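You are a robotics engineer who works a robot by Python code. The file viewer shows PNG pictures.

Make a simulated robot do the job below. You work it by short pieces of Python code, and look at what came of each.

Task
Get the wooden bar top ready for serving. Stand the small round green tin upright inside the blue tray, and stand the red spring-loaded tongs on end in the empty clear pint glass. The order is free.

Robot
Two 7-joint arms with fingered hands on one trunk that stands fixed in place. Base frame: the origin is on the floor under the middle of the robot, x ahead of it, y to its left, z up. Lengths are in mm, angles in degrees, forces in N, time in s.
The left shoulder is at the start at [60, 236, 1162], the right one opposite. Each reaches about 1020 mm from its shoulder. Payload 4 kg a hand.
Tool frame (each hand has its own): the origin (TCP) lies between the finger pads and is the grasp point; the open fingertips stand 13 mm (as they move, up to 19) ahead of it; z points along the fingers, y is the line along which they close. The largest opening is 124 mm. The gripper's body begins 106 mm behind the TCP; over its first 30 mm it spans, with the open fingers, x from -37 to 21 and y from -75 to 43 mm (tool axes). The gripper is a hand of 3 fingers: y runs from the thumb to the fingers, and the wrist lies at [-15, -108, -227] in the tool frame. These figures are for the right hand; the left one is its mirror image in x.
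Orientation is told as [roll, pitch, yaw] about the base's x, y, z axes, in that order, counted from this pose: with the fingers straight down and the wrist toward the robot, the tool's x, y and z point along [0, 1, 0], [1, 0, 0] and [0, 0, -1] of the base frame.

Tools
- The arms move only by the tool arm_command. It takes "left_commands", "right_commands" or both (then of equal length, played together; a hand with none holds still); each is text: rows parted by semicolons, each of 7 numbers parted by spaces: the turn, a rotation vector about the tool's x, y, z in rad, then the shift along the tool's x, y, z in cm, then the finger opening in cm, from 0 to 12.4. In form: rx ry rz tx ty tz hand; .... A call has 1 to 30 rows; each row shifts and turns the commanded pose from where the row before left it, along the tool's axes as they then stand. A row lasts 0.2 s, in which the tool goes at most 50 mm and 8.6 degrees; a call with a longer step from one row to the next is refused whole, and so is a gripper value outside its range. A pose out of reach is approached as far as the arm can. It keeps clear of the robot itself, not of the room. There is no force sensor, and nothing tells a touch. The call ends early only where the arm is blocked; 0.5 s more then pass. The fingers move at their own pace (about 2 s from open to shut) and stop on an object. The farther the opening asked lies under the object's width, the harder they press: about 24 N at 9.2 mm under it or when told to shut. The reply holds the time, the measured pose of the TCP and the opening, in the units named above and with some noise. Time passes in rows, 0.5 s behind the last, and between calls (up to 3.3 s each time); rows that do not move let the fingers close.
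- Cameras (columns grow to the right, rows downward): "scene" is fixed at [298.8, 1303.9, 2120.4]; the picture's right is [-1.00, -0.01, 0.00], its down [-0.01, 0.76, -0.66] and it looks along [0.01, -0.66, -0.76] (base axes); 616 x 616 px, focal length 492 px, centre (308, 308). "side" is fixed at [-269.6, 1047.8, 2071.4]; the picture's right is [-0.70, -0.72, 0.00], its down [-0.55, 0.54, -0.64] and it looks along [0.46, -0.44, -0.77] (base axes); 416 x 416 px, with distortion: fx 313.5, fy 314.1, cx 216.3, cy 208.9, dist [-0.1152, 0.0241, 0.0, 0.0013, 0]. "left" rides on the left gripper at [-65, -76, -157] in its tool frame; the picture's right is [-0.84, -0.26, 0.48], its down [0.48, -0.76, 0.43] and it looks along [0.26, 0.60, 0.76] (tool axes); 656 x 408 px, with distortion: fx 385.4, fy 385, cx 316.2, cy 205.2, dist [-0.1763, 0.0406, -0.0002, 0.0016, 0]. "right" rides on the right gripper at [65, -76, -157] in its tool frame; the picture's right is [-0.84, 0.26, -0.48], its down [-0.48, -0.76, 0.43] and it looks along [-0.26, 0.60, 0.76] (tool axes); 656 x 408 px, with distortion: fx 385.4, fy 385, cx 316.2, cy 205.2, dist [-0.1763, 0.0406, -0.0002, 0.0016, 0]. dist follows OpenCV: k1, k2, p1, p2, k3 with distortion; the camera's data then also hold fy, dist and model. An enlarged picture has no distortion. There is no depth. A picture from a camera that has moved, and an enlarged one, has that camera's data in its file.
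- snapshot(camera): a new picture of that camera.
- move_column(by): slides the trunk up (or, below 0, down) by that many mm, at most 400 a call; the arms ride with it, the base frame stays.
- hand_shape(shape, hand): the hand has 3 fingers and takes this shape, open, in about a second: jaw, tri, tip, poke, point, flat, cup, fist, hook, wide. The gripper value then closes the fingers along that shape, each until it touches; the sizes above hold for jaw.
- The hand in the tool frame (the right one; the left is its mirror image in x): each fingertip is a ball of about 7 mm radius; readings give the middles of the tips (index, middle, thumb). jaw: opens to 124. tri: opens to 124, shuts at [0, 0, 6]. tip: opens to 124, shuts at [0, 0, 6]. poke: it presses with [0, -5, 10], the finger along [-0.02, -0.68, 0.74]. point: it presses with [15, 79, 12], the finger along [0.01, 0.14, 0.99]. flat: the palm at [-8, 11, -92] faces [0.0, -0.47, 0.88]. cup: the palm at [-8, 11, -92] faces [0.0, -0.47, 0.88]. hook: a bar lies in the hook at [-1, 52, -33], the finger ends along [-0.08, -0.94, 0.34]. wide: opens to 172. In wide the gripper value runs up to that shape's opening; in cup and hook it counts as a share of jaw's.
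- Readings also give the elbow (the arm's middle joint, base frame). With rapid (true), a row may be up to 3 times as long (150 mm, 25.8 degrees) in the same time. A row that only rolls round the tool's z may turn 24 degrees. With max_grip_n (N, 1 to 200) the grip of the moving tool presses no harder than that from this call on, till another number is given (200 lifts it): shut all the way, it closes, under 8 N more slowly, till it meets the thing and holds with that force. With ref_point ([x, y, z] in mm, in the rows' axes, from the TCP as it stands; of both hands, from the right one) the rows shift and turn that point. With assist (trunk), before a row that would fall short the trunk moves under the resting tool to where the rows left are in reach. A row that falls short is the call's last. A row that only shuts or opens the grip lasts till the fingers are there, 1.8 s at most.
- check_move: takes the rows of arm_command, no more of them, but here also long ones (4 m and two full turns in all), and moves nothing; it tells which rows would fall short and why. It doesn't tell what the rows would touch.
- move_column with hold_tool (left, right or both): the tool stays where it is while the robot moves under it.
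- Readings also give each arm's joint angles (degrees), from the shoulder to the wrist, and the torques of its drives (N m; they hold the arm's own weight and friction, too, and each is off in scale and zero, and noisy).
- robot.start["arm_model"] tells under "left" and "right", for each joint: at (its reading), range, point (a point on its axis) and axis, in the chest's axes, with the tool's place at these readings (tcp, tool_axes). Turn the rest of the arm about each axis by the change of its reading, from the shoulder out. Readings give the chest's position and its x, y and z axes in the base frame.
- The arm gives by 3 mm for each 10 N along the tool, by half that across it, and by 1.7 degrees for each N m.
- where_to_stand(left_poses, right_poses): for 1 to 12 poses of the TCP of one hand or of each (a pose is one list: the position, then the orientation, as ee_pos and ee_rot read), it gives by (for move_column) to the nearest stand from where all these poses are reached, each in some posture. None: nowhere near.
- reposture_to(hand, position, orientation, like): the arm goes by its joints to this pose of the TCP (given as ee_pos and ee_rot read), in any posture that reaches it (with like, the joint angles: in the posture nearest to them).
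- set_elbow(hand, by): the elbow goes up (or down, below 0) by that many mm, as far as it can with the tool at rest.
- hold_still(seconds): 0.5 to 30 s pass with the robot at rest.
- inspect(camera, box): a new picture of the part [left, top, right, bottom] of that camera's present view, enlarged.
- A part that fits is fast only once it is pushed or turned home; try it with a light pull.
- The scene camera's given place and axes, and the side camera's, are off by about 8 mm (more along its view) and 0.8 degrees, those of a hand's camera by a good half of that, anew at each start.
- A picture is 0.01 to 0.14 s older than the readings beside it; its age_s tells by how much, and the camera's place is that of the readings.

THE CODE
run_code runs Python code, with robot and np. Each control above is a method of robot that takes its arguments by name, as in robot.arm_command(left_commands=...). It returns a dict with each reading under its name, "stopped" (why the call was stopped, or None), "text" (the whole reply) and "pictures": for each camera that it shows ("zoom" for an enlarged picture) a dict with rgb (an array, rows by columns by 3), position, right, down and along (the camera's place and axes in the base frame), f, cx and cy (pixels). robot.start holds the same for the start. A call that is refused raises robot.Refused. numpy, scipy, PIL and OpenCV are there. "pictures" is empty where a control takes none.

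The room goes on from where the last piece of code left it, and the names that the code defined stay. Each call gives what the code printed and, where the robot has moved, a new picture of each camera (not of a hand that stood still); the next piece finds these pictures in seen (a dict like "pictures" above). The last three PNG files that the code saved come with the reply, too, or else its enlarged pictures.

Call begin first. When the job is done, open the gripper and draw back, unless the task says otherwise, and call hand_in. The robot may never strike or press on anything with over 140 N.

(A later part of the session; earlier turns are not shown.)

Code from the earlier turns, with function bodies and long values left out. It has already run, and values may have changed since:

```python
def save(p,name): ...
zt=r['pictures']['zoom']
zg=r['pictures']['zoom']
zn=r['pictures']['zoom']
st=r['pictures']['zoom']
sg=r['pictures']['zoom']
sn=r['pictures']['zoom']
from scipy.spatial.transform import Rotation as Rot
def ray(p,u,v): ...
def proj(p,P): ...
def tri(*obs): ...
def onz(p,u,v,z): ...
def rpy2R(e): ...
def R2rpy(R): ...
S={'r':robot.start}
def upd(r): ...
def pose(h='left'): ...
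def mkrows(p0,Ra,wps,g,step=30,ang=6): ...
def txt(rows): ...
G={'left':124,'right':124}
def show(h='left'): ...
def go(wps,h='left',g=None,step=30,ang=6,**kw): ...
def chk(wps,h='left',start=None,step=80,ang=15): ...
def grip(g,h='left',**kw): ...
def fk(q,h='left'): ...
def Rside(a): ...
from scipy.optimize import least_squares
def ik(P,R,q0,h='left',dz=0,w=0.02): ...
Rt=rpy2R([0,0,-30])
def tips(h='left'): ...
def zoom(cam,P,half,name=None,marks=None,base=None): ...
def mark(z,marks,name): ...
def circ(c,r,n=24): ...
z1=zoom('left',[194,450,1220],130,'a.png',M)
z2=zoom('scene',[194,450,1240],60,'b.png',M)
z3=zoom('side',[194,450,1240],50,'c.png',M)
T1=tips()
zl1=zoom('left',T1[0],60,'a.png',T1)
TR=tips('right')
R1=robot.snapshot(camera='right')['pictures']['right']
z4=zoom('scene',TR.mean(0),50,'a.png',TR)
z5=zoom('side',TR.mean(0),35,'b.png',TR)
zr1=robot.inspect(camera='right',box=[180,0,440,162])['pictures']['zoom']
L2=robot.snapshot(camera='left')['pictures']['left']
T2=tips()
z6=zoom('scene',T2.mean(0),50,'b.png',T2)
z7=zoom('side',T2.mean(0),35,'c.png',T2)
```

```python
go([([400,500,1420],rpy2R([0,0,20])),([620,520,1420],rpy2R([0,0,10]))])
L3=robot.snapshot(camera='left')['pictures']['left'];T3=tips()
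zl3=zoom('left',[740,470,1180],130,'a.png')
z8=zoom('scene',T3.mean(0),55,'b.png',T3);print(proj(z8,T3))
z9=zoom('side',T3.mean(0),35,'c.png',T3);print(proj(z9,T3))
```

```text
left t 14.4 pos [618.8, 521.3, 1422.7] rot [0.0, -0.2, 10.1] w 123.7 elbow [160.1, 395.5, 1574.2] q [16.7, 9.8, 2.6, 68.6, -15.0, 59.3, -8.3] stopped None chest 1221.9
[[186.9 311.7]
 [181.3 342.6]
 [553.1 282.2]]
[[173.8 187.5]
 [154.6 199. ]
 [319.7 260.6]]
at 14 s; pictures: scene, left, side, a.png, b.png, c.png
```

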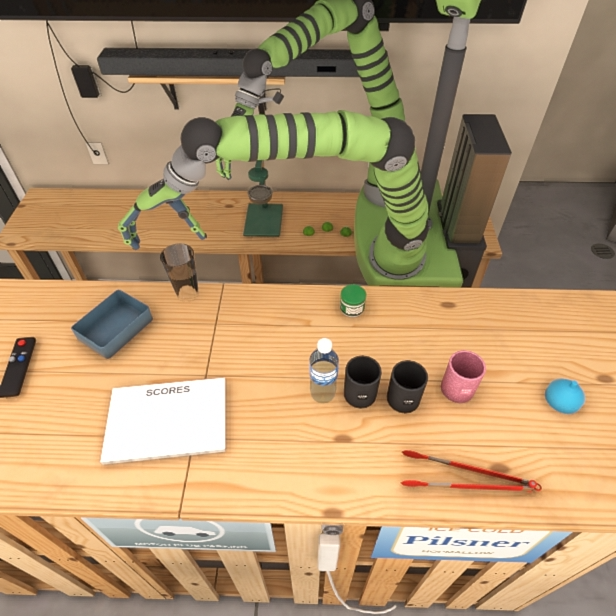

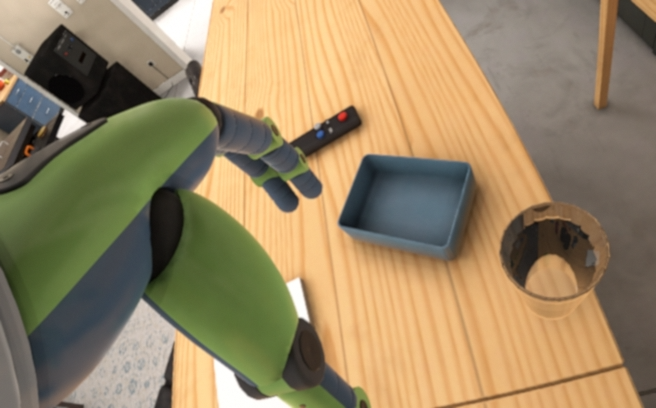

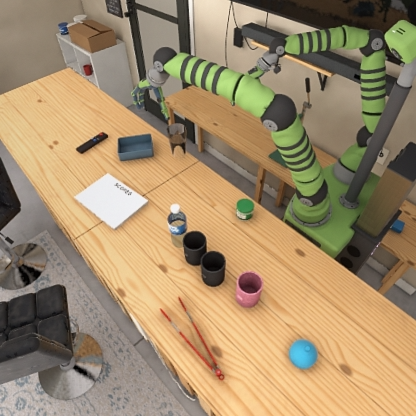

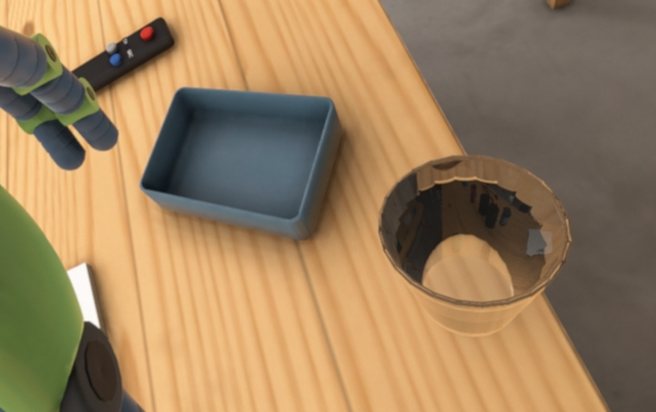

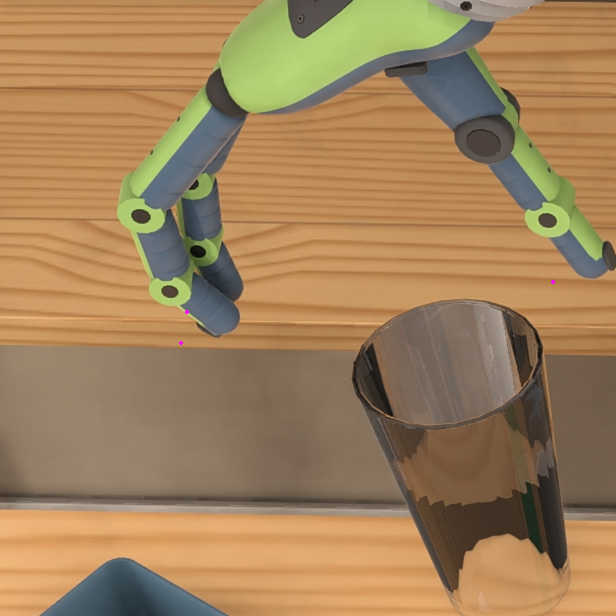

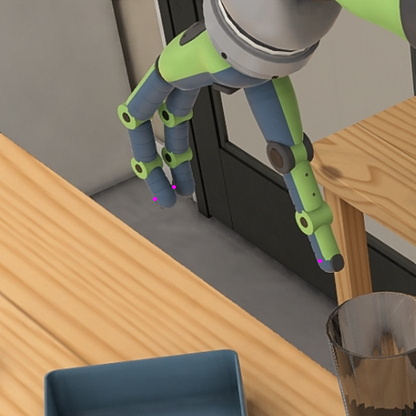

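```python
CN=['scene','side','left','right']
def corr(p,c):
    B=np.c_[p['right'],p['down'],p['along']]
    B2=B@Rot.from_rotvec(np.radians(c[:3])).as_matrix()
    q=dict(p);q['position']=np.array(p['position'])+B@c[3:6];q['right'],q['down'],q['along']=B2.T;return q
known=[] # cam,pic,P,u,v
for cam,pic,T,uv in [('scene',z2,T1,[(240,147),(221,166),(498,261)]),('side',z3,T1,[(206,112),(186,115),(248,232)]),
  ('scene',z4,TR,[(302,341),(272,326),(490,188)]),('side',z5,TR,[(161,228),None,(337,205)]),
  ('scene',z6,T2,[None,(259,347),(560,204)]),('side',z7,T2,[(153,189),(144,207),(369,238)]),
  ('scene',z8,T3,[(226,286),(222,317),(592,260)]),('side',z9,T3,[(183,188),(165,199),(329,262)]),
  ('left',zl1,T1,[(335,205),(256,252),None]),('right',R1,TR,[(331,182),(355,195),None])]:
    for P,o in zip(T,uv):
        if o: known.append((cam,pic,P,*o))
SC=robot.start['pictures']['scene'];SD=robot.start['pictures']['side']
pts=dict(
 tipA=[('scene',zt,74,246),('side',st,146,46)],tipB=[('scene',zt,71,352),('side',st,74,94)],hinge=[('scene',zt,523,354),('side',st,303,355)],ring=[('scene',zt,541,366),('side',st,315,377)],
 tray1=[('scene',zg,200,272),('side',sg,194,146),('left',zl3,333,98),('right',zr1,477,220)],
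 tray2=[('scene',zg,303,330),('side',sg,202,208),('left',zl3,299,221)],
 tray3=[('scene',zg,148,472),('side',sg,60,226),('left',zl3,140,187),('right',zr1,373,14)],
 tray4=[('scene',zg,39,404),('side',sg,58,162),('left',zl3,179,89),('right',zr1,499,103)],
 red=[('scene',SC,22,343),('left',zl3,147,33),('right',zr1,571,127)],
 seam=[('scene',zg,560,251),('side',sg,392,258),('left',L2,551,79),('left',L3,624,366),('right',zr1,85,340)],
 tintop=[('scene',z2,300,374),('side',z3,204,246),('left',z1,358,208)],
 glasstop=[('scene',z8,448,363),('side',sg,300,128),('left',zl3,476,230),('right',zr1,346,86)],
 cap=[('scene',zn,133,286),('side',sn,60,66)],k1=[('scene',zn,283,385),('side',sn,131,188)],k2=[('scene',zn,460,405),('side',sn,201,267)],
 sc1=[('scene',SC,226,378),('left',L2,304,23),('side',SD,148,201)][:1]+[('left',zl3,87,263),('side',SD,148,201)][:0],
)
del pts['sc1']
def BA():
    global C,PT
    names=list(pts);x0=np.r_[np.zeros(24),np.concatenate([tri(*[o[1:] for o in pts[n]])[0] for n in names])]
    sig={'scene':[.6,.6,.6,6,6,10],'side':[.6,.6,.6,6,6,10],'left':[.35,.35,.35,3,3,4],'right':[.35,.35,.35,3,3,4]}
    def e(cam,pic,P,u,v,c):
        q=corr(pic,c[cam]);return (proj(q,P)[0]-[u,v])*np.linalg.norm(P-q['position'])/q['f']/1.3
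    def f(x):
        c={n:x[6*i:6*i+6] for i,n in enumerate(CN)};r=[c[n]/sig[n] for n in CN]
        r+=[e(*k,c) for k in known]
        for i,n in enumerate(names): r+=[e(o[0],o[1],x[24+3*i:27+3*i],o[2],o[3],c) for o in pts[n]]
        return np.concatenate(r)
    s=least_squares(f,x0,loss='soft_l1',f_scale=1.5);x=s.x
    C={n:x[6*i:6*i+6] for i,n in enumerate(CN)};PT={n:x[24+3*i:27+3*i] for i,n in enumerate(names)}
    for n in CN: print(n,np.round(C[n],2).tolist())
    print('known',[round(float(np.linalg.norm(e(*k,C))*1.3),1) for k in known])
    for n in names: print(n,PT[n],[round(float(np.linalg.norm(e(o[0],o[1],PT[n],o[2],o[3],C))*1.3),1) for o in pts[n]])
BA()
```

```text
scene [-0.45, -0.77, -0.47, -1.09, -1.91, 6.65]
side [0.23, -0.02, -0.26, -4.4, 3.83, 1.14]
left [0.16, -0.44, -0.01, -0.37, 0.49, -0.93]
right [-0.2, -0.08, 0.22, 0.13, 0.28, 4.26]
known [0.5, 1.1, 0.2, 0.9, 0.7, 2.9, 0.2, 0.6, 0.2, 1.6, 2.8, 0.8, 0.3, 0.0, 0.5, 0.4, 0.3, 0.4, 0.6, 0.9, 0.3, 1.0, 1.4, 1.0, 0.6, 0.4]
tipA [ 119.3  846.6 1123.4] [0.7, 0.8]
tipB [ 127.5  913.6 1124.2] [0.6, 0.7]
hinge [-134.5  913.3 1137.4] [0.3, 0.3]
ring [-148.4  915.3 1125.5] [0.0, 0.0]
tray1 [ 834.1  428.7 1159. ] [0.8, 1.1, 1.3, 0.6]
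tray2 [ 738.1  487.1 1157.4] [2.2, 1.7, 0.5]
tray3 [ 817.9  619.4 1158.1] [1.3, 1.4, 1.3, 0.2]
tray4 [ 915.9  559.9 1157.3] [1.0, 2.4, 1.2, 0.6]
red [1037.9  590.9 1131.9] [0.6, 1.1, 0.5]
seam [ 571.6  352.5 1105.8] [1.8, 0.2, 0.8, 0.8, 0.9]
tintop [ 211.4  435.5 1167. ] [0.8, 2.7, 1.3]
glasstop [ 662.5  394.2 1255.8] [1.4, 0.6, 1.4, 0.4]
cap [ 287.7  698.2 1300.3] [0.5, 0.5]
k1 [ 200.5  699.8 1210. ] [0.1, 0.1]
k2 [ 101.   709.1 1207.8] [0.1, 0.1]
at 14 s; pictures: none, as the robot has not moved
```

```python
def cz(cam,P,half,name=None,marks=None):
    z=zoom(cam,P,half);zc=corr(z,C[cam])
    if name: mark(zc,marks,name)
    return z,zc
go([([400,480,1420],rpy2R([0,0,0])),([211,436,1330],Rt),([211,436,1230],Rt)])
tin=np.array([211.4,435.5,1167])
M=np.r_[tips(),circ(tin,33),circ([*tin[:2],1112],32)]
z10,_=cz('left',tin,130,'a.png',M)
z11,_=cz('scene',tin+[0,0,20],50,'b.png',M)
z12,_=cz('side',tin+[0,0,20],35,'c.png',M)
```

```text
left t 19.0 pos [211.3, 434.9, 1229.9] rot [0.0, 0.1, -29.9] w 123.7 elbow [-206.8, 333.5, 1503.3] q [4.9, -46.6, -29.9, 136.2, -5.9, 58.7, -65.6] stopped None chest 1221.5
at 19 s; pictures: scene, left, side, a.png, b.png, c.png
```

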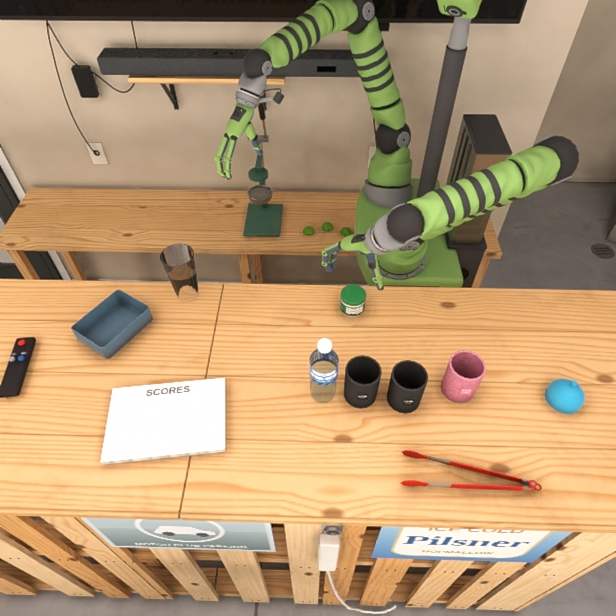

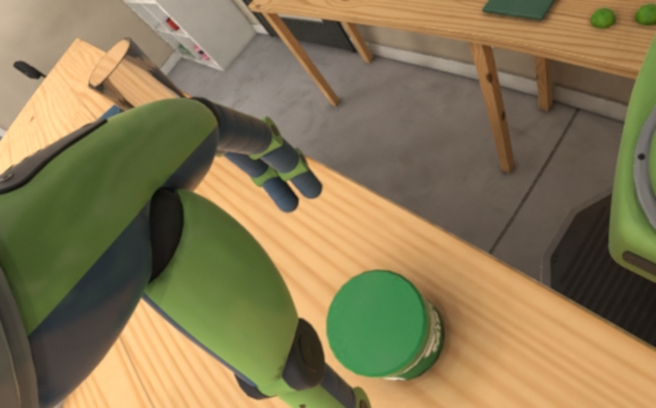

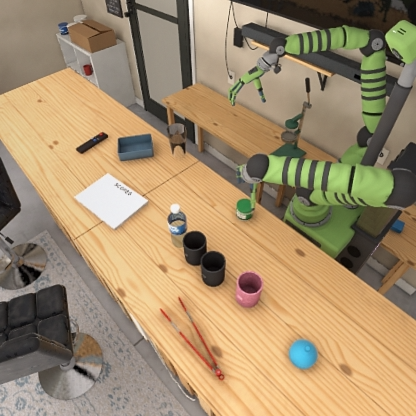

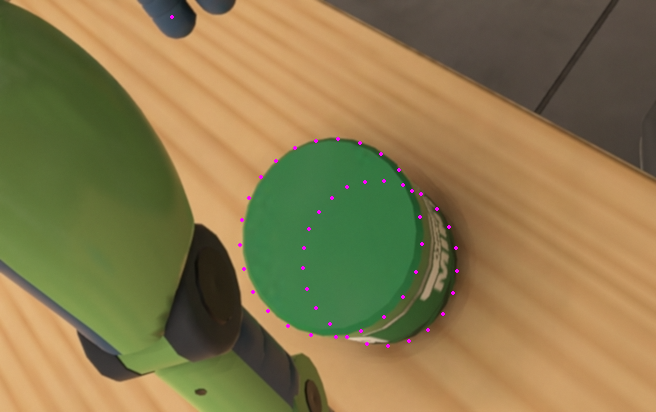

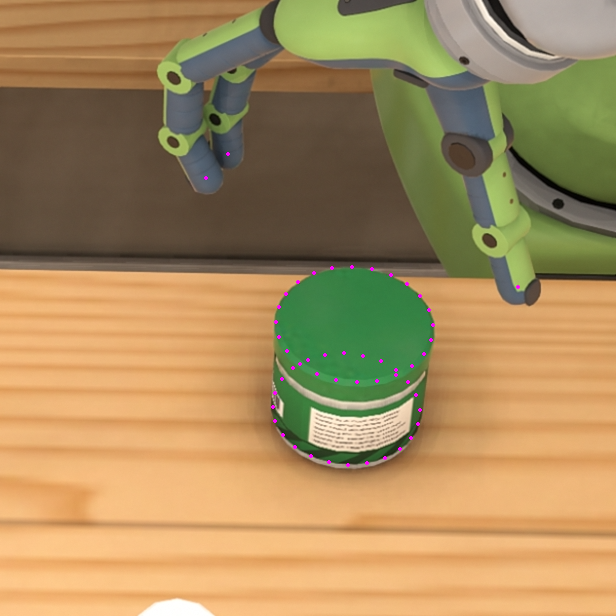

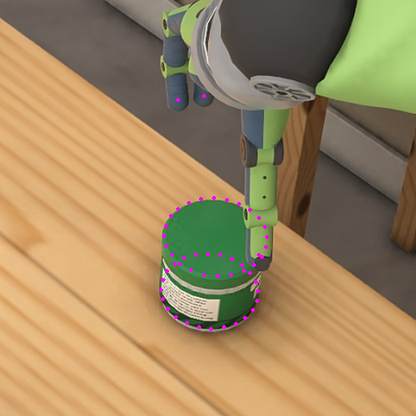

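```python
Rt=rpy2R([0,0,-42])
r=chk([([211.5,435,1215],Rt),([211.5,435,1153],Rt)],step=20)
if 'every row' in r['text']:
    go([([211.5,435,1215],Rt)],g=105);go([([211.5,435,1153],Rt)],step=15)
    z11,_=cz('scene',tin,50,'b.png',tips())
```

```text
5 every row is in reach
left fingertips at the last pose, as now bent (base frame): [[257.0, 383.0, 1148.0], [269.0, 396.0, 1148.0], [160.0, 482.0, 1150.0]]
left t 20.2 pos [210.8, 437.5, 1215.5] rot [0.0, 0.0, -42.1] w 104.1 elbow [-195.8, 368.1, 1499.6] q [-1.7, -44.7, -35.8, 135.0, -6.8, 62.8, -75.0] stopped None chest 1221.5
left t 21.8 pos [215.0, 431.3, 1168.5] rot [0.3, 5.3, -41.9] w 105.9 elbow [-173.0, 372.0, 1516.1] q [-0.8, -40.4, -37.9, 140.2, -11.1, 55.0, -75.0] stopped None chest 1221.6
at 22 s; pictures: scene, right, left, side, b.png
```

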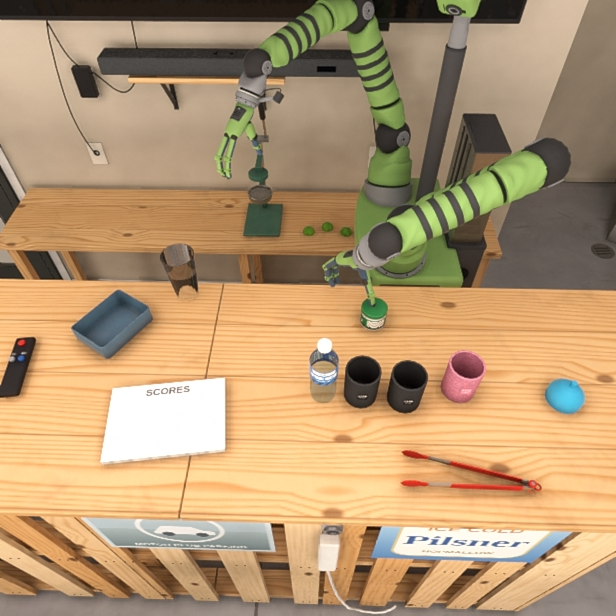

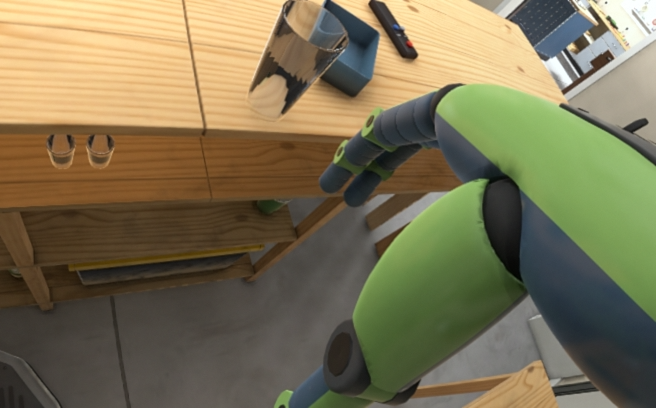

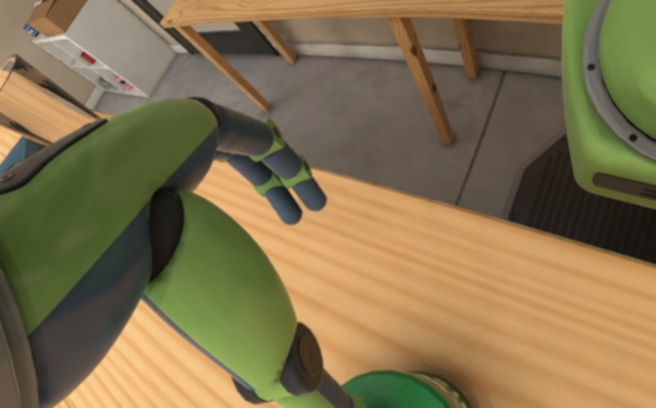

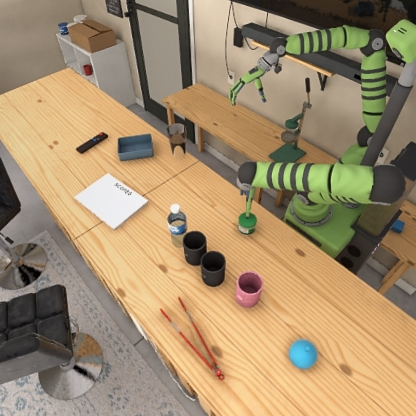

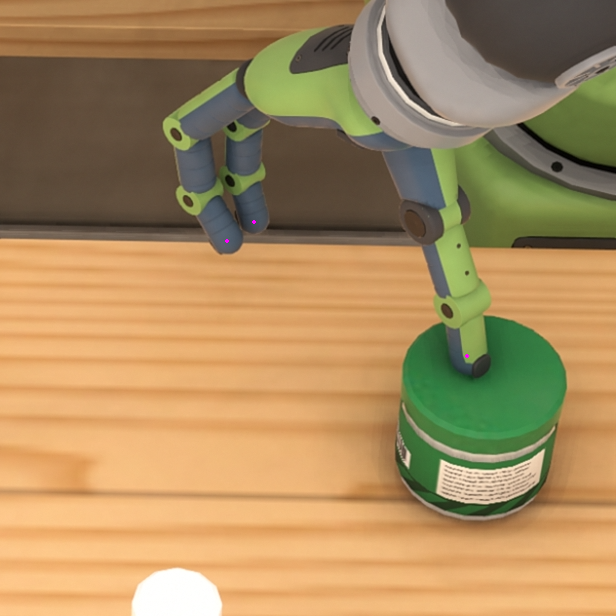

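```python
print(S['r']['text'])
r=upd(robot.arm_command(left_commands=txt([[0,0,0,0,0,-1.5,10.5]]*5)));show()
print(r['text'])
z11,z11c=cz('scene',[165,475,1167],50,'b.png',tips())
z12,z12c=cz('side',[165,475,1167],35,'c.png',tips())
```

```text
time: 21.8
left_ee_pos: [215.0, 431.3, 1168.5]
left_ee_rot: [0.3, 5.3, -41.9]
left_grip_width: 105.9
left_shape: jaw
left_fingertips: [[-7.9, 58.6, 4.8], [9.1, 59.4, 4.3], [0.4, -65.4, 1.6]]
left_joint angles: [-0.8, -40.4, -37.9, 140.2, -11.1, 55.0, -75.0]
left_joint torques: [6.79, 8.93, -5.93, 4.58, -2.99, 0.02, -0.65]
left_elbow: [-173.0, 372.0, 1516.1]
right_ee_pos: [520.2, 95.2, 1328.9]
right_ee_rot: [0.3, -0.3, 54.8]
right_grip_width: 123.5
right_shape: jaw
right_fingertips: [[7.6, 68.9, 6.1], [-9.4, 69.3, 4.7], [0.0, -68.6, 1.3]]
right_joint angles: [-30.9, 21.0, 10.9, 94.9, -12.5, 42.0, -10.5]
right_joint torques: [-4.37, -11.33, 5.38, -6.84, 0.27, -0.78, 0.05]
right_elbow: [210.1, -268.3, 1593.9]
left joints allow a turn about the tool's z of: [170.0, -20.0]
trunk travel left (down, up): [-585.0, 5.0]
chest position: [0.7, -3.2, 1221.6]
chest axes: [[1.0, -0.0003, -0.0006], [0.0003, 1.0, 0.0019], [0.0006, -0.0019, 1.0]]
left t 23.8 pos [210.5, 434.0, 1227.8] rot [-0.1, 0.0, -42.0] w 100.0 elbow [-197.7, 367.8, 1497.4] q [-1.3, -45.4, -33.7, 134.1, -6.2, 64.5, -73.6] stopped None chest 1221.9
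time: 23.8
left_ee_pos: [210.5, 434.0, 1227.8]
left_ee_rot: [-0.1, 0.0, -42.0]
left_grip_width: 100.0
left_shape: jaw
left_fingertips: [[-7.9, 58.6, 4.8], [9.1, 59.4, 4.3], [0.4, -60.5, 4.3]]
left_joint angles: [-1.3, -45.4, -33.7, 134.1, -6.2, 64.5, -73.6]
left_joint torques: [1.92, 6.59, 4.87, -6.15, 0.61, -0.22, -0.01]
left_elbow: [-197.7, 367.8, 1497.4]
right_ee_pos: [519.5, 99.4, 1331.0]
right_ee_rot: [0.0, -0.2, 55.4]
right_grip_width: 123.5
right_shape: jaw
right_fingertips: [[7.6, 68.9, 6.1], [-9.4, 69.3, 4.7], [0.0, -68.6, 1.3]]
right_joint angles: [-30.6, 21.1, 11.2, 94.5, -12.2, 42.4, -11.3]
right_joint torques: [-4.59, -11.53, 5.2, -6.5, 0.14, -0.87, 0.12]
right_elbow: [210.5, -266.8, 1590.3]
left joints allow a turn about the tool's z of: [150.0, -60.0]
trunk travel left (down, up): [-585.0, 5.0]
chest position: [0.9, -0.1, 1221.9]
chest axes: [[1.0, 0.0, -0.0004], [0.0, 1.0, -0.0009], [0.0004, 0.0009, 1.0]]
at 24 s; pictures: scene, right, left, side, b.png, c.png
```

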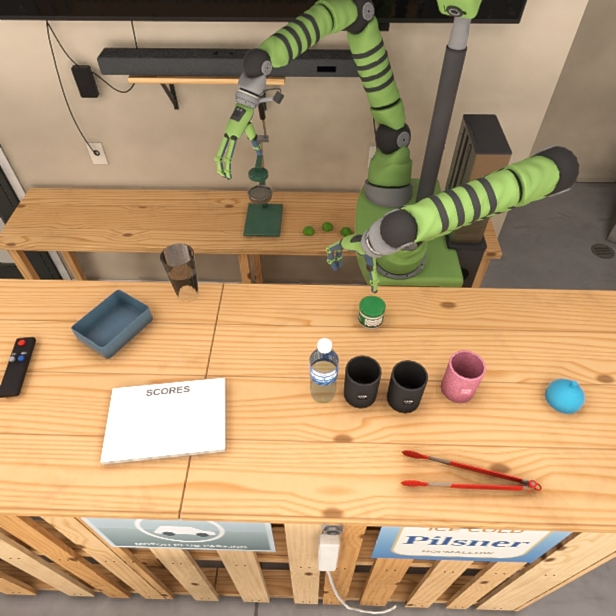

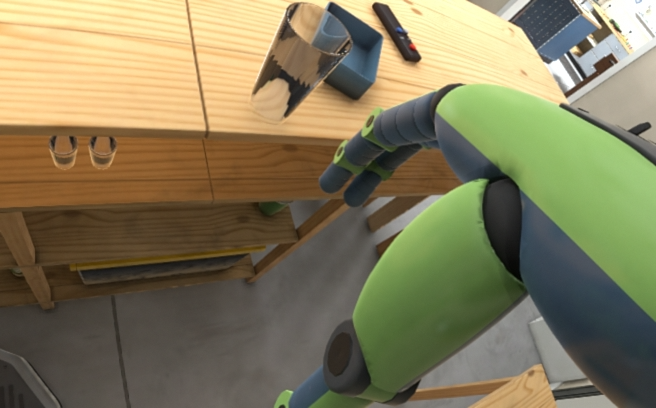

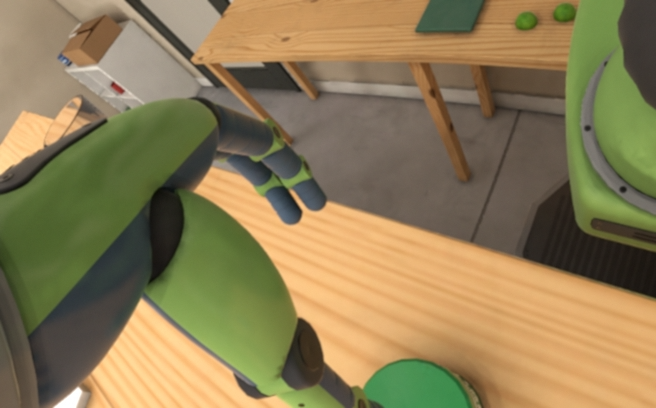

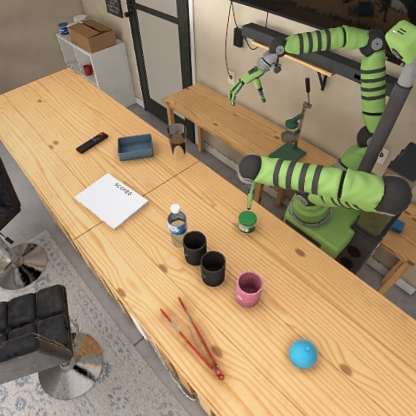

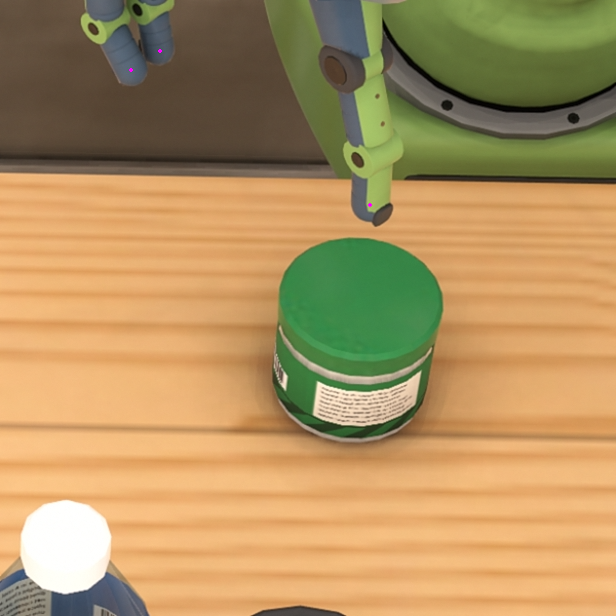

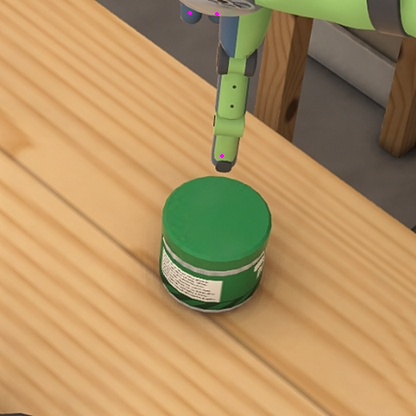

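```python
P,e=tri((z11c,361,296),(z12c,217,215));print(P,e,onz(z11c,361,296,1166),onz(z12c,217,215,1166))
tin=np.r_[onz(z11c,361,296,1166)[:2]*0.5+onz(z12c,217,215,1166)[:2]*0.5,1166]
r=chk([([*tin[:2],1200],Rt),([*tin[:2],1153],Rt)],step=20)
go([([*tin[:2],1200],Rt)],g=120,step=15)
M=np.r_[tips(),circ(tin,32),circ([*tin[:2],1111],31)]
z10,_=cz('left',tin,130,'a.png',M)
z11,_=cz('scene',tin,50,'b.png',M)
```

```text
[ 164.2  474.6 1167.9] [0. 0.] [ 163.9  473.  1166. ] [ 165.1  473.3 1166. ]
7 every row is in reach
left fingertips at the last pose, as now bent (base frame): [[205.0, 427.0, 1147.0], [216.0, 440.0, 1147.0], [122.0, 513.0, 1148.0]]
left t 25.4 pos [165.5, 472.4, 1198.3] rot [-0.1, -0.1, -42.0] w 116.4 elbow [-220.6, 359.8, 1479.4] q [-0.7, -48.9, -43.0, 132.8, -11.3, 67.9, -80.7] stopped None chest 1221.9
at 25 s; pictures: scene, left, side, a.png, b.png
```

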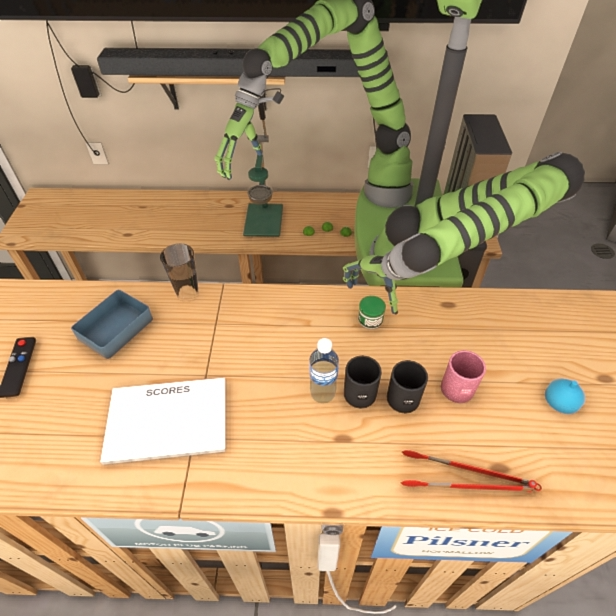

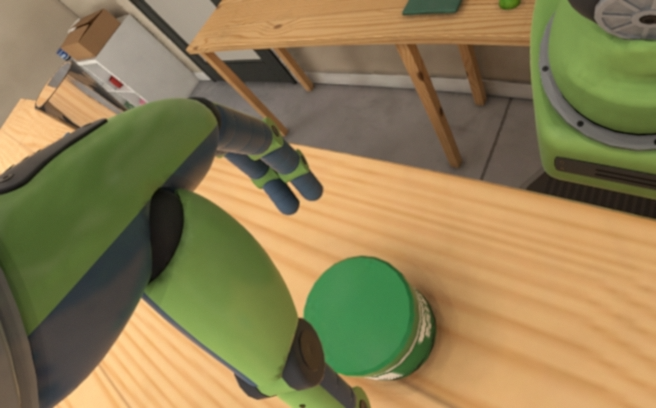

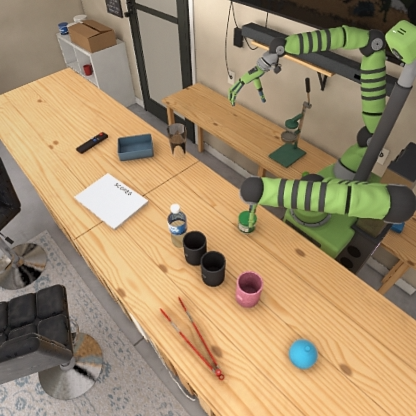

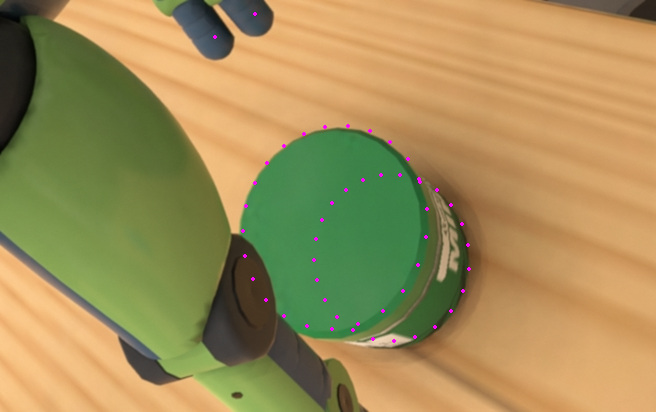

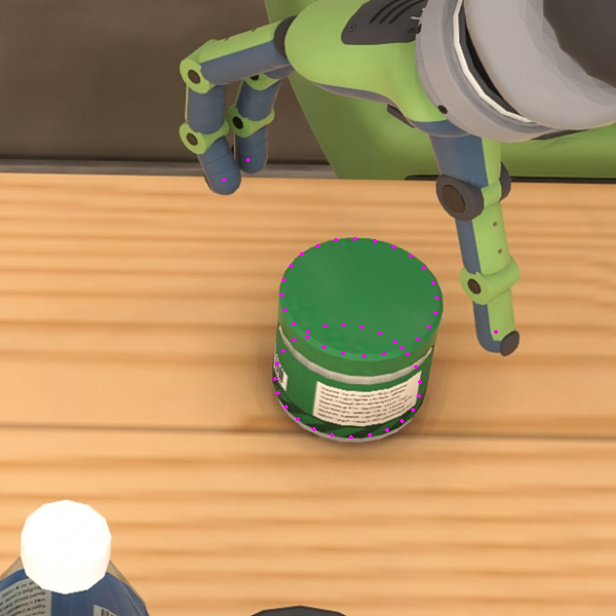

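```python
def greenc(P):
    p=corr(robot.snapshot(camera='scene')['pictures']['scene'],C['scene'])
    u,v=proj(p,P)[0].astype(int);im=p['rgb'][v-14:v+40,u-35:u+35].astype(int)
    m=(im[...,1]>im[...,0]+50)&(im[...,1]>im[...,2]+30)&(im[...,0]<80)
    ys,xs=np.nonzero(m);return np.array([xs.mean()+u-35,ys.mean()+v-14]),m.sum()
g0=greenc(tin);print(g0)
go([([164,473.5,1180],Rt)],step=10)
g1=greenc(tin);print(g1)
if np.linalg.norm(g1[0]-g0[0])<3:
    go([([164,473.5,1149],Rt)],step=10);print(greenc(tin))
z11,_=cz('scene',tin,50,'b.png',tips())
```

```text
(array([372. , 306.1]), np.int64(350))
left t 26.2 pos [163.9, 474.5, 1179.4] rot [-0.1, 0.0, -42.0] w 116.4 elbow [-225.2, 366.5, 1476.1] q [-1.2, -48.7, -45.7, 134.3, -12.6, 65.7, -81.8] stopped None chest 1221.9
(array([372. , 306.1]), np.int64(348))
left t 27.5 pos [164.9, 472.1, 1149.5] rot [-0.1, 0.0, -42.0] w 116.4 elbow [-215.9, 370.6, 1478.2] q [-2.0, -47.7, -50.1, 136.8, -14.1, 61.5, -84.1] stopped None chest 1219.9
(array([371.7, 306.3]), np.int64(331))
at 28 s; pictures: scene, left, side, b.png
```

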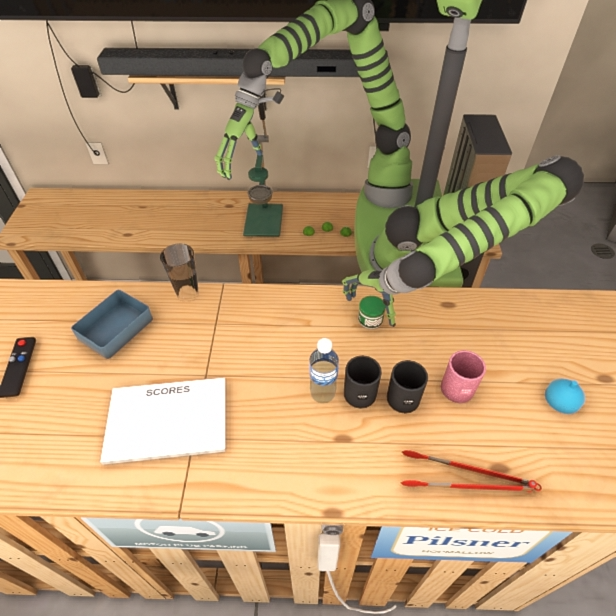

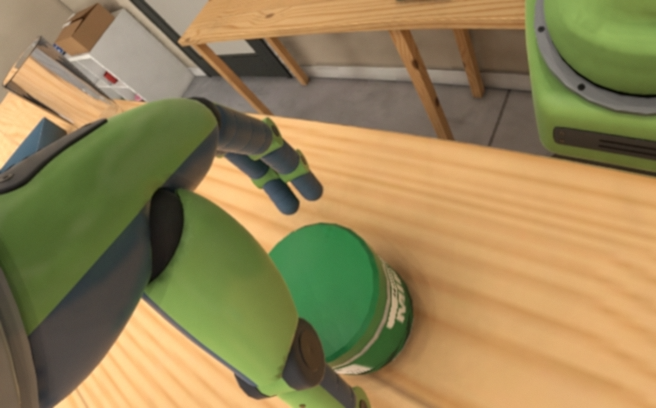

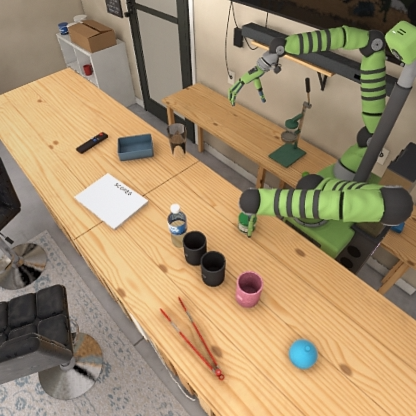

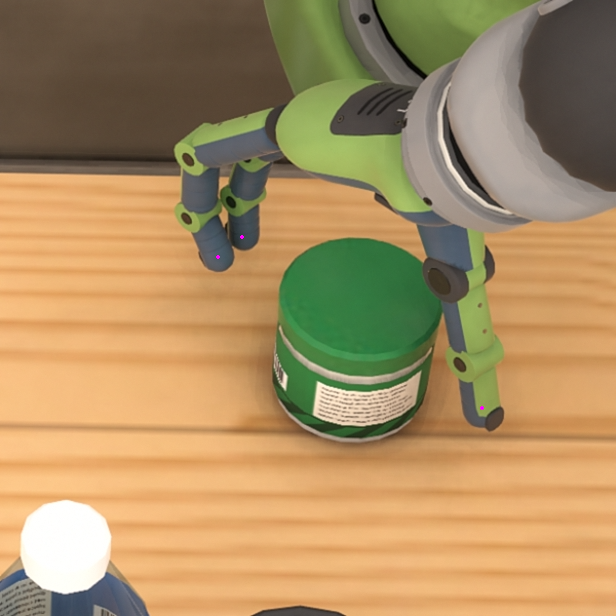

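```python
grip(45,max_grip_n=15)
pg,Rg=pose()
go([([164.5,473,1200],Rt)],step=12)
print(S['r']['left_fingertips'])
z11,z11c=cz('scene',tin+[0,0,40],50,'b.png',np.r_[tips(),circ(tin+pose()[0]-pg,32),circ(tin+pose()[0]-pg-[0,0,55],31)])
```

```text
left t 29.6 pos [163.8, 473.2, 1150.3] rot [-0.1, -0.1, -42.0] w 73.3 elbow [-215.9, 370.6, 1478.2] q [-2.0, -47.7, -50.0, 136.8, -14.0, 61.6, -84.1] stopped None chest 1219.9
[[-8.7, 34.2, 5.6], [9.2, 35.0, 5.0], [0.2, -51.4, 6.6]]
left t 31.1 pos [164.7, 473.8, 1199.6] rot [-0.1, 0.0, -42.0] w 71.8 elbow [-216.0, 359.3, 1478.4] q [0.0, -48.6, -42.5, 132.6, -10.8, 68.1, -81.0] stopped None chest 1219.8
[[-7.9, 31.6, 5.2], [8.8, 33.4, 4.8], [-0.3, -49.9, 8.1]]
at 31 s; pictures: scene, left, side, b.png
```

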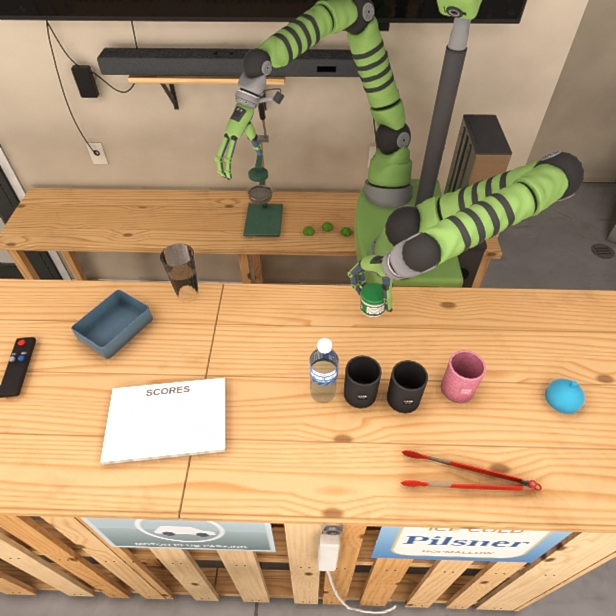

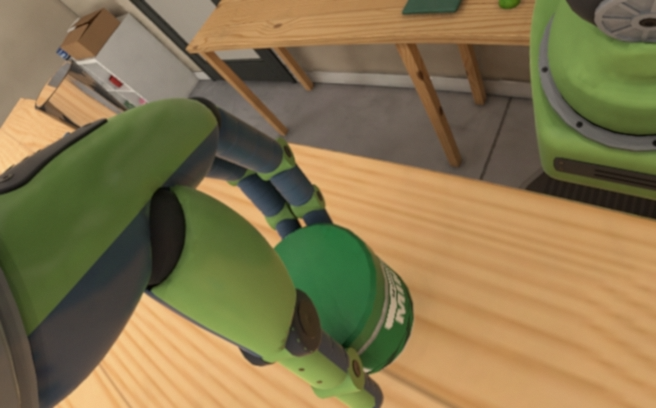

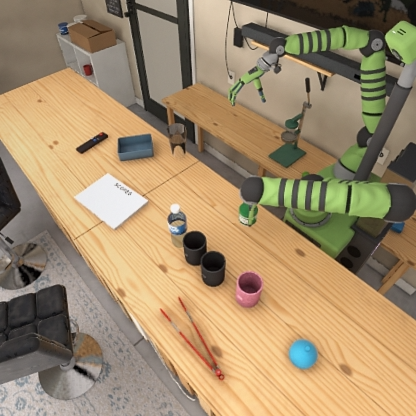

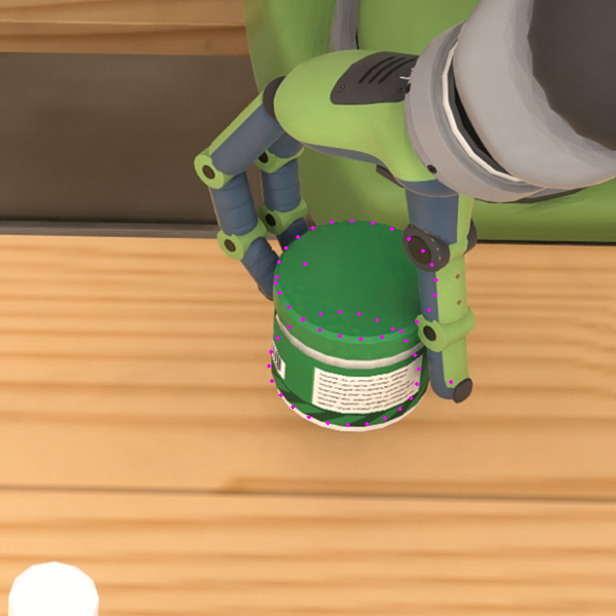

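```python
tc=np.mean([PT['tray%d'%i] for i in(1,2,3,4)],0);print(tc)
Rp=rpy2R([0,0,58])
wps=[([180,473,1330],rpy2R([0,0,-35])),([450,520,1360],rpy2R([0,0,10])),([760,540,1340],rpy2R([0,0,45])),([*tc[:2],1260],Rp)]
r=chk(wps+[([*tc[:2],1153],Rp)])
if 'every row' in r['text']:
    go(wps,step=25,ang=5);print(S['r']['left_fingertips'])
    d=pose()[0]
    M=np.r_[tips(),circ(d+[0,0,16],32),circ(d+[0,0,-39],31),[PT['tray%d'%i] for i in(1,2,3,4)]]
    z11,z11c=cz('scene',[*tc[:2],1200],60,'b.png',M)
    z12,z12c=cz('side',[*tc[:2],1200],40,'c.png',M)
```

```text
[ 826.5  523.8 1157.9]
14 every row is in reach
left fingertips at the last pose, as now bent (base frame): [[851.0, 545.0, 1153.0], [837.0, 555.0, 1153.0], [801.0, 480.0, 1149.0]]
left t 40.4 pos [826.2, 521.6, 1265.3] rot [0.0, -0.4, 57.8] w 71.4 elbow [406.3, 347.0, 1393.6] q [7.7, 54.9, -1.0, 21.4, -46.3, 73.7, 47.1] stopped None chest 1222.8
[[-7.1, 33.1, 5.0], [8.5, 32.8, 6.2], [0.1, -51.6, 7.5]]
at 40 s; pictures: scene, left, side, b.png, c.png
```

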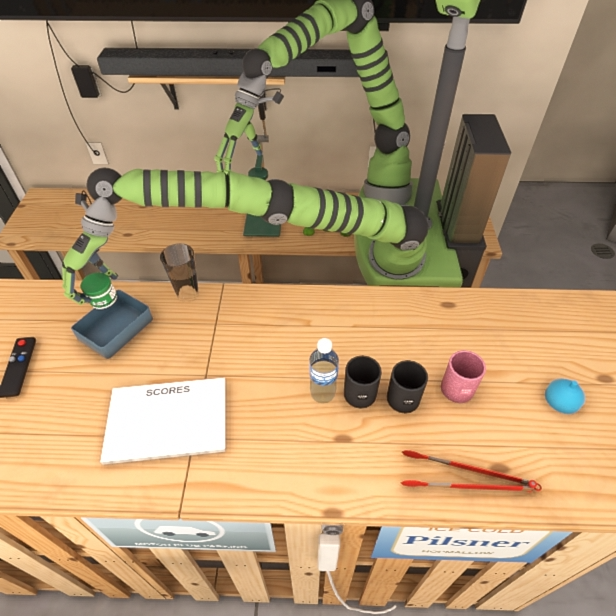

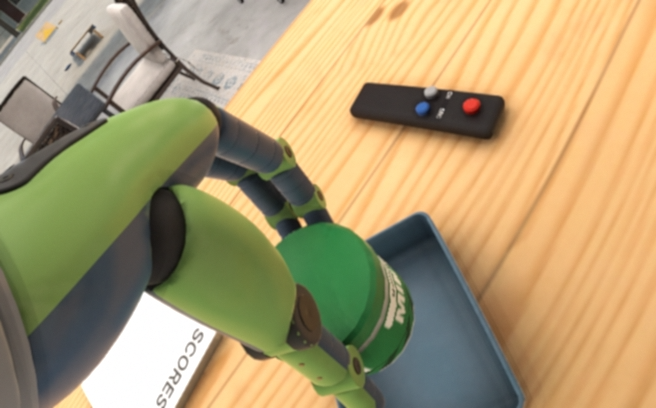

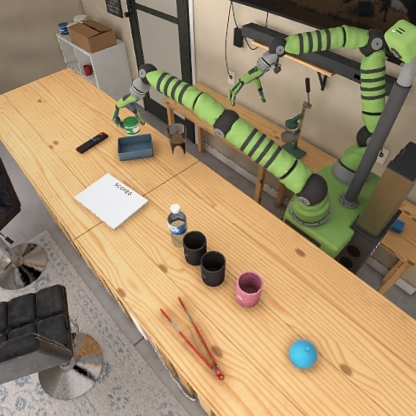

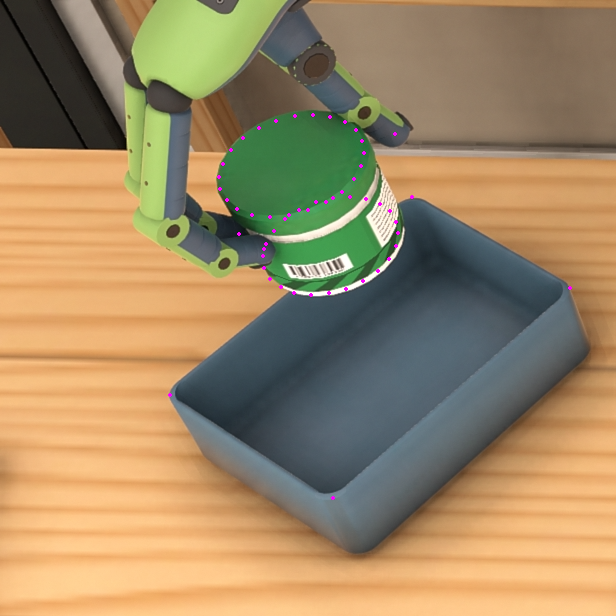

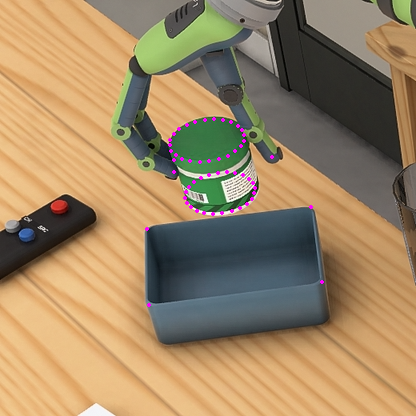

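```python
tgt=tc[:2]+Rp[:2,1]*3
go([([*tgt,1205],Rp)],step=15)
p=corr(robot.snapshot(camera='scene')['pictures']['scene'],C['scene'])
go([([*tgt,1162],Rp)],step=10)
d=pose()[0]
M=np.r_[tips(),circ(d+[0,0,16],32),[PT['tray%d'%i] for i in(1,2,3,4)]]
z11,z11c=cz('scene',[*tc[:2],1160],55,'b.png',M)
z12,z12c=cz('side',[*tc[:2],1160],35,'c.png',M)
print(S['r']['left_joint torques'])
```

```text
left t 41.8 pos [828.7, 527.0, 1203.4] rot [0.0, 0.1, 58.3] w 71.4 elbow [392.2, 360.9, 1408.1] q [9.0, 51.4, -2.8, 36.7, -47.0, 64.2, 55.0] stopped None chest 1222.9
left t 43.3 pos [828.1, 525.9, 1163.3] rot [0.2, -0.2, 57.7] w 71.4 elbow [391.4, 362.6, 1408.0] q [9.3, 51.2, -4.4, 43.4, -48.2, 58.7, 58.9] stopped None chest 1222.8
[-9.28, -28.73, 0.88, -8.62, -0.63, -0.58, 0.04]
at 43 s; pictures: scene, left, side, b.png, c.png
```

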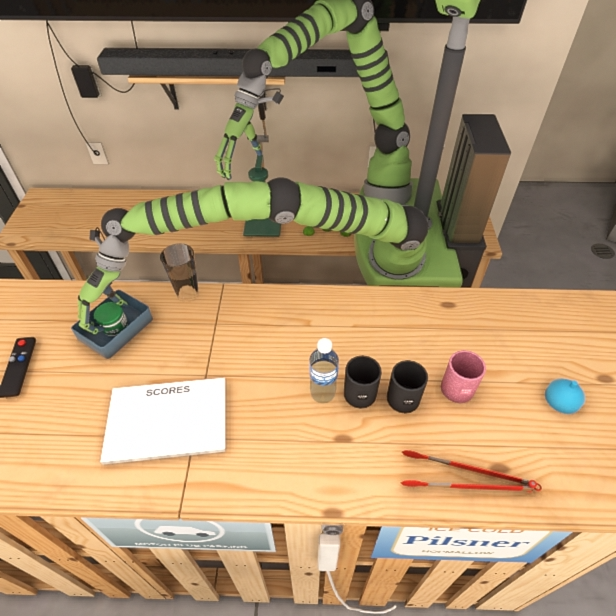

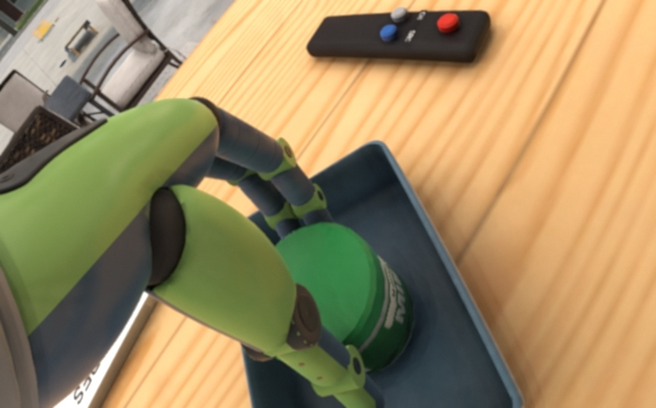

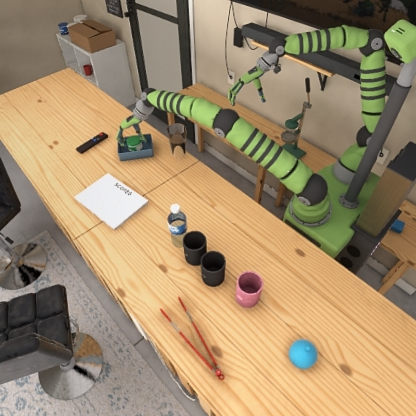

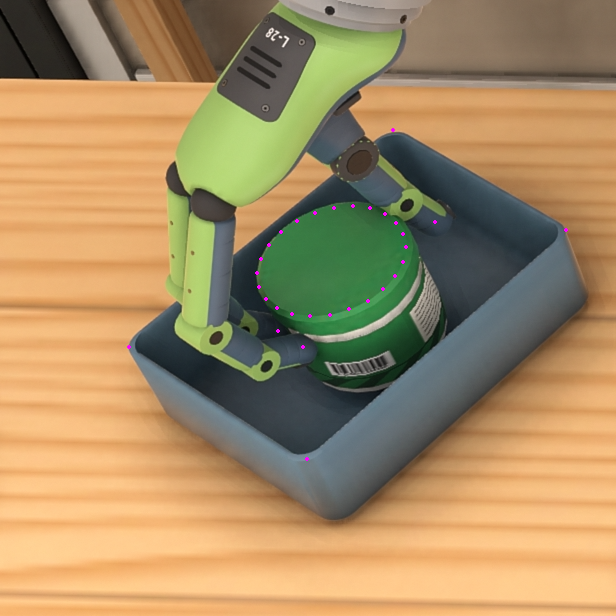

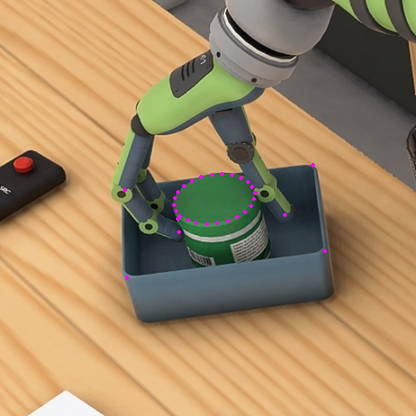

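```python
def rel(d,h='left',n=1,g=None,**kw):
    if g is not None:G[h]=g
    p,R=pose(h);t=R.T@np.array(d,float)/n/10
    r=upd(robot.arm_command(**{h+'_commands':txt([[0,0,0,*t,G[h]/10]]*n)},**kw));show(h);print(r[h+'_joint torques'],r[h+'_fingertips']);return r
rel([0,0,-7],n=2)
rel([0,0,-4],n=2)
z11,z11c=cz('scene',[*tc[:2],1160],55,'a.png')
grip(92)
z11,z11c=cz('scene',[*tc[:2],1160],55,'b.png')
z12,z12c=cz('side',[*tc[:2],1160],35,'c.png')
```

```text
left t 44.2 pos [828.1, 525.0, 1156.1] rot [0.2, -0.2, 57.7] w 71.4 elbow [388.0, 363.5, 1407.2] q [9.4, 51.2, -4.7, 44.4, -48.4, 57.8, 59.7] stopped None chest 1222.9
[-9.03, -29.56, 1.05, -8.51, -0.53, -0.55, 0.0] [[-7.1, 33.1, 5.0], [8.5, 32.8, 6.2], [0.1, -51.6, 7.5]]
left t 44.9 pos [828.6, 525.5, 1154.2] rot [0.1, -0.5, 57.9] w 71.4 elbow [388.0, 363.5, 1407.2] q [9.4, 51.3, -4.7, 44.5, -48.4, 57.5, 59.9] stopped None chest 1223.0
[-7.83, -25.85, 0.57, -6.9, -0.4, -0.29, 0.0] [[-7.1, 33.1, 5.0], [8.5, 32.8, 6.2], [-0.4, -53.4, 6.7]]
left t 46.9 pos [827.8, 525.6, 1150.9] rot [0.2, -0.4, 57.8] w 93.8 elbow [388.0, 363.5, 1407.2] q [9.4, 51.3, -4.8, 44.8, -48.5, 57.3, 60.0] stopped None chest 1222.8
[[-8.0, 53.7, 5.3], [8.5, 52.7, 5.1], [-0.1, -56.9, 3.6]]
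at 47 s; pictures: scene, left, side, a.png, b.png, c.png
```

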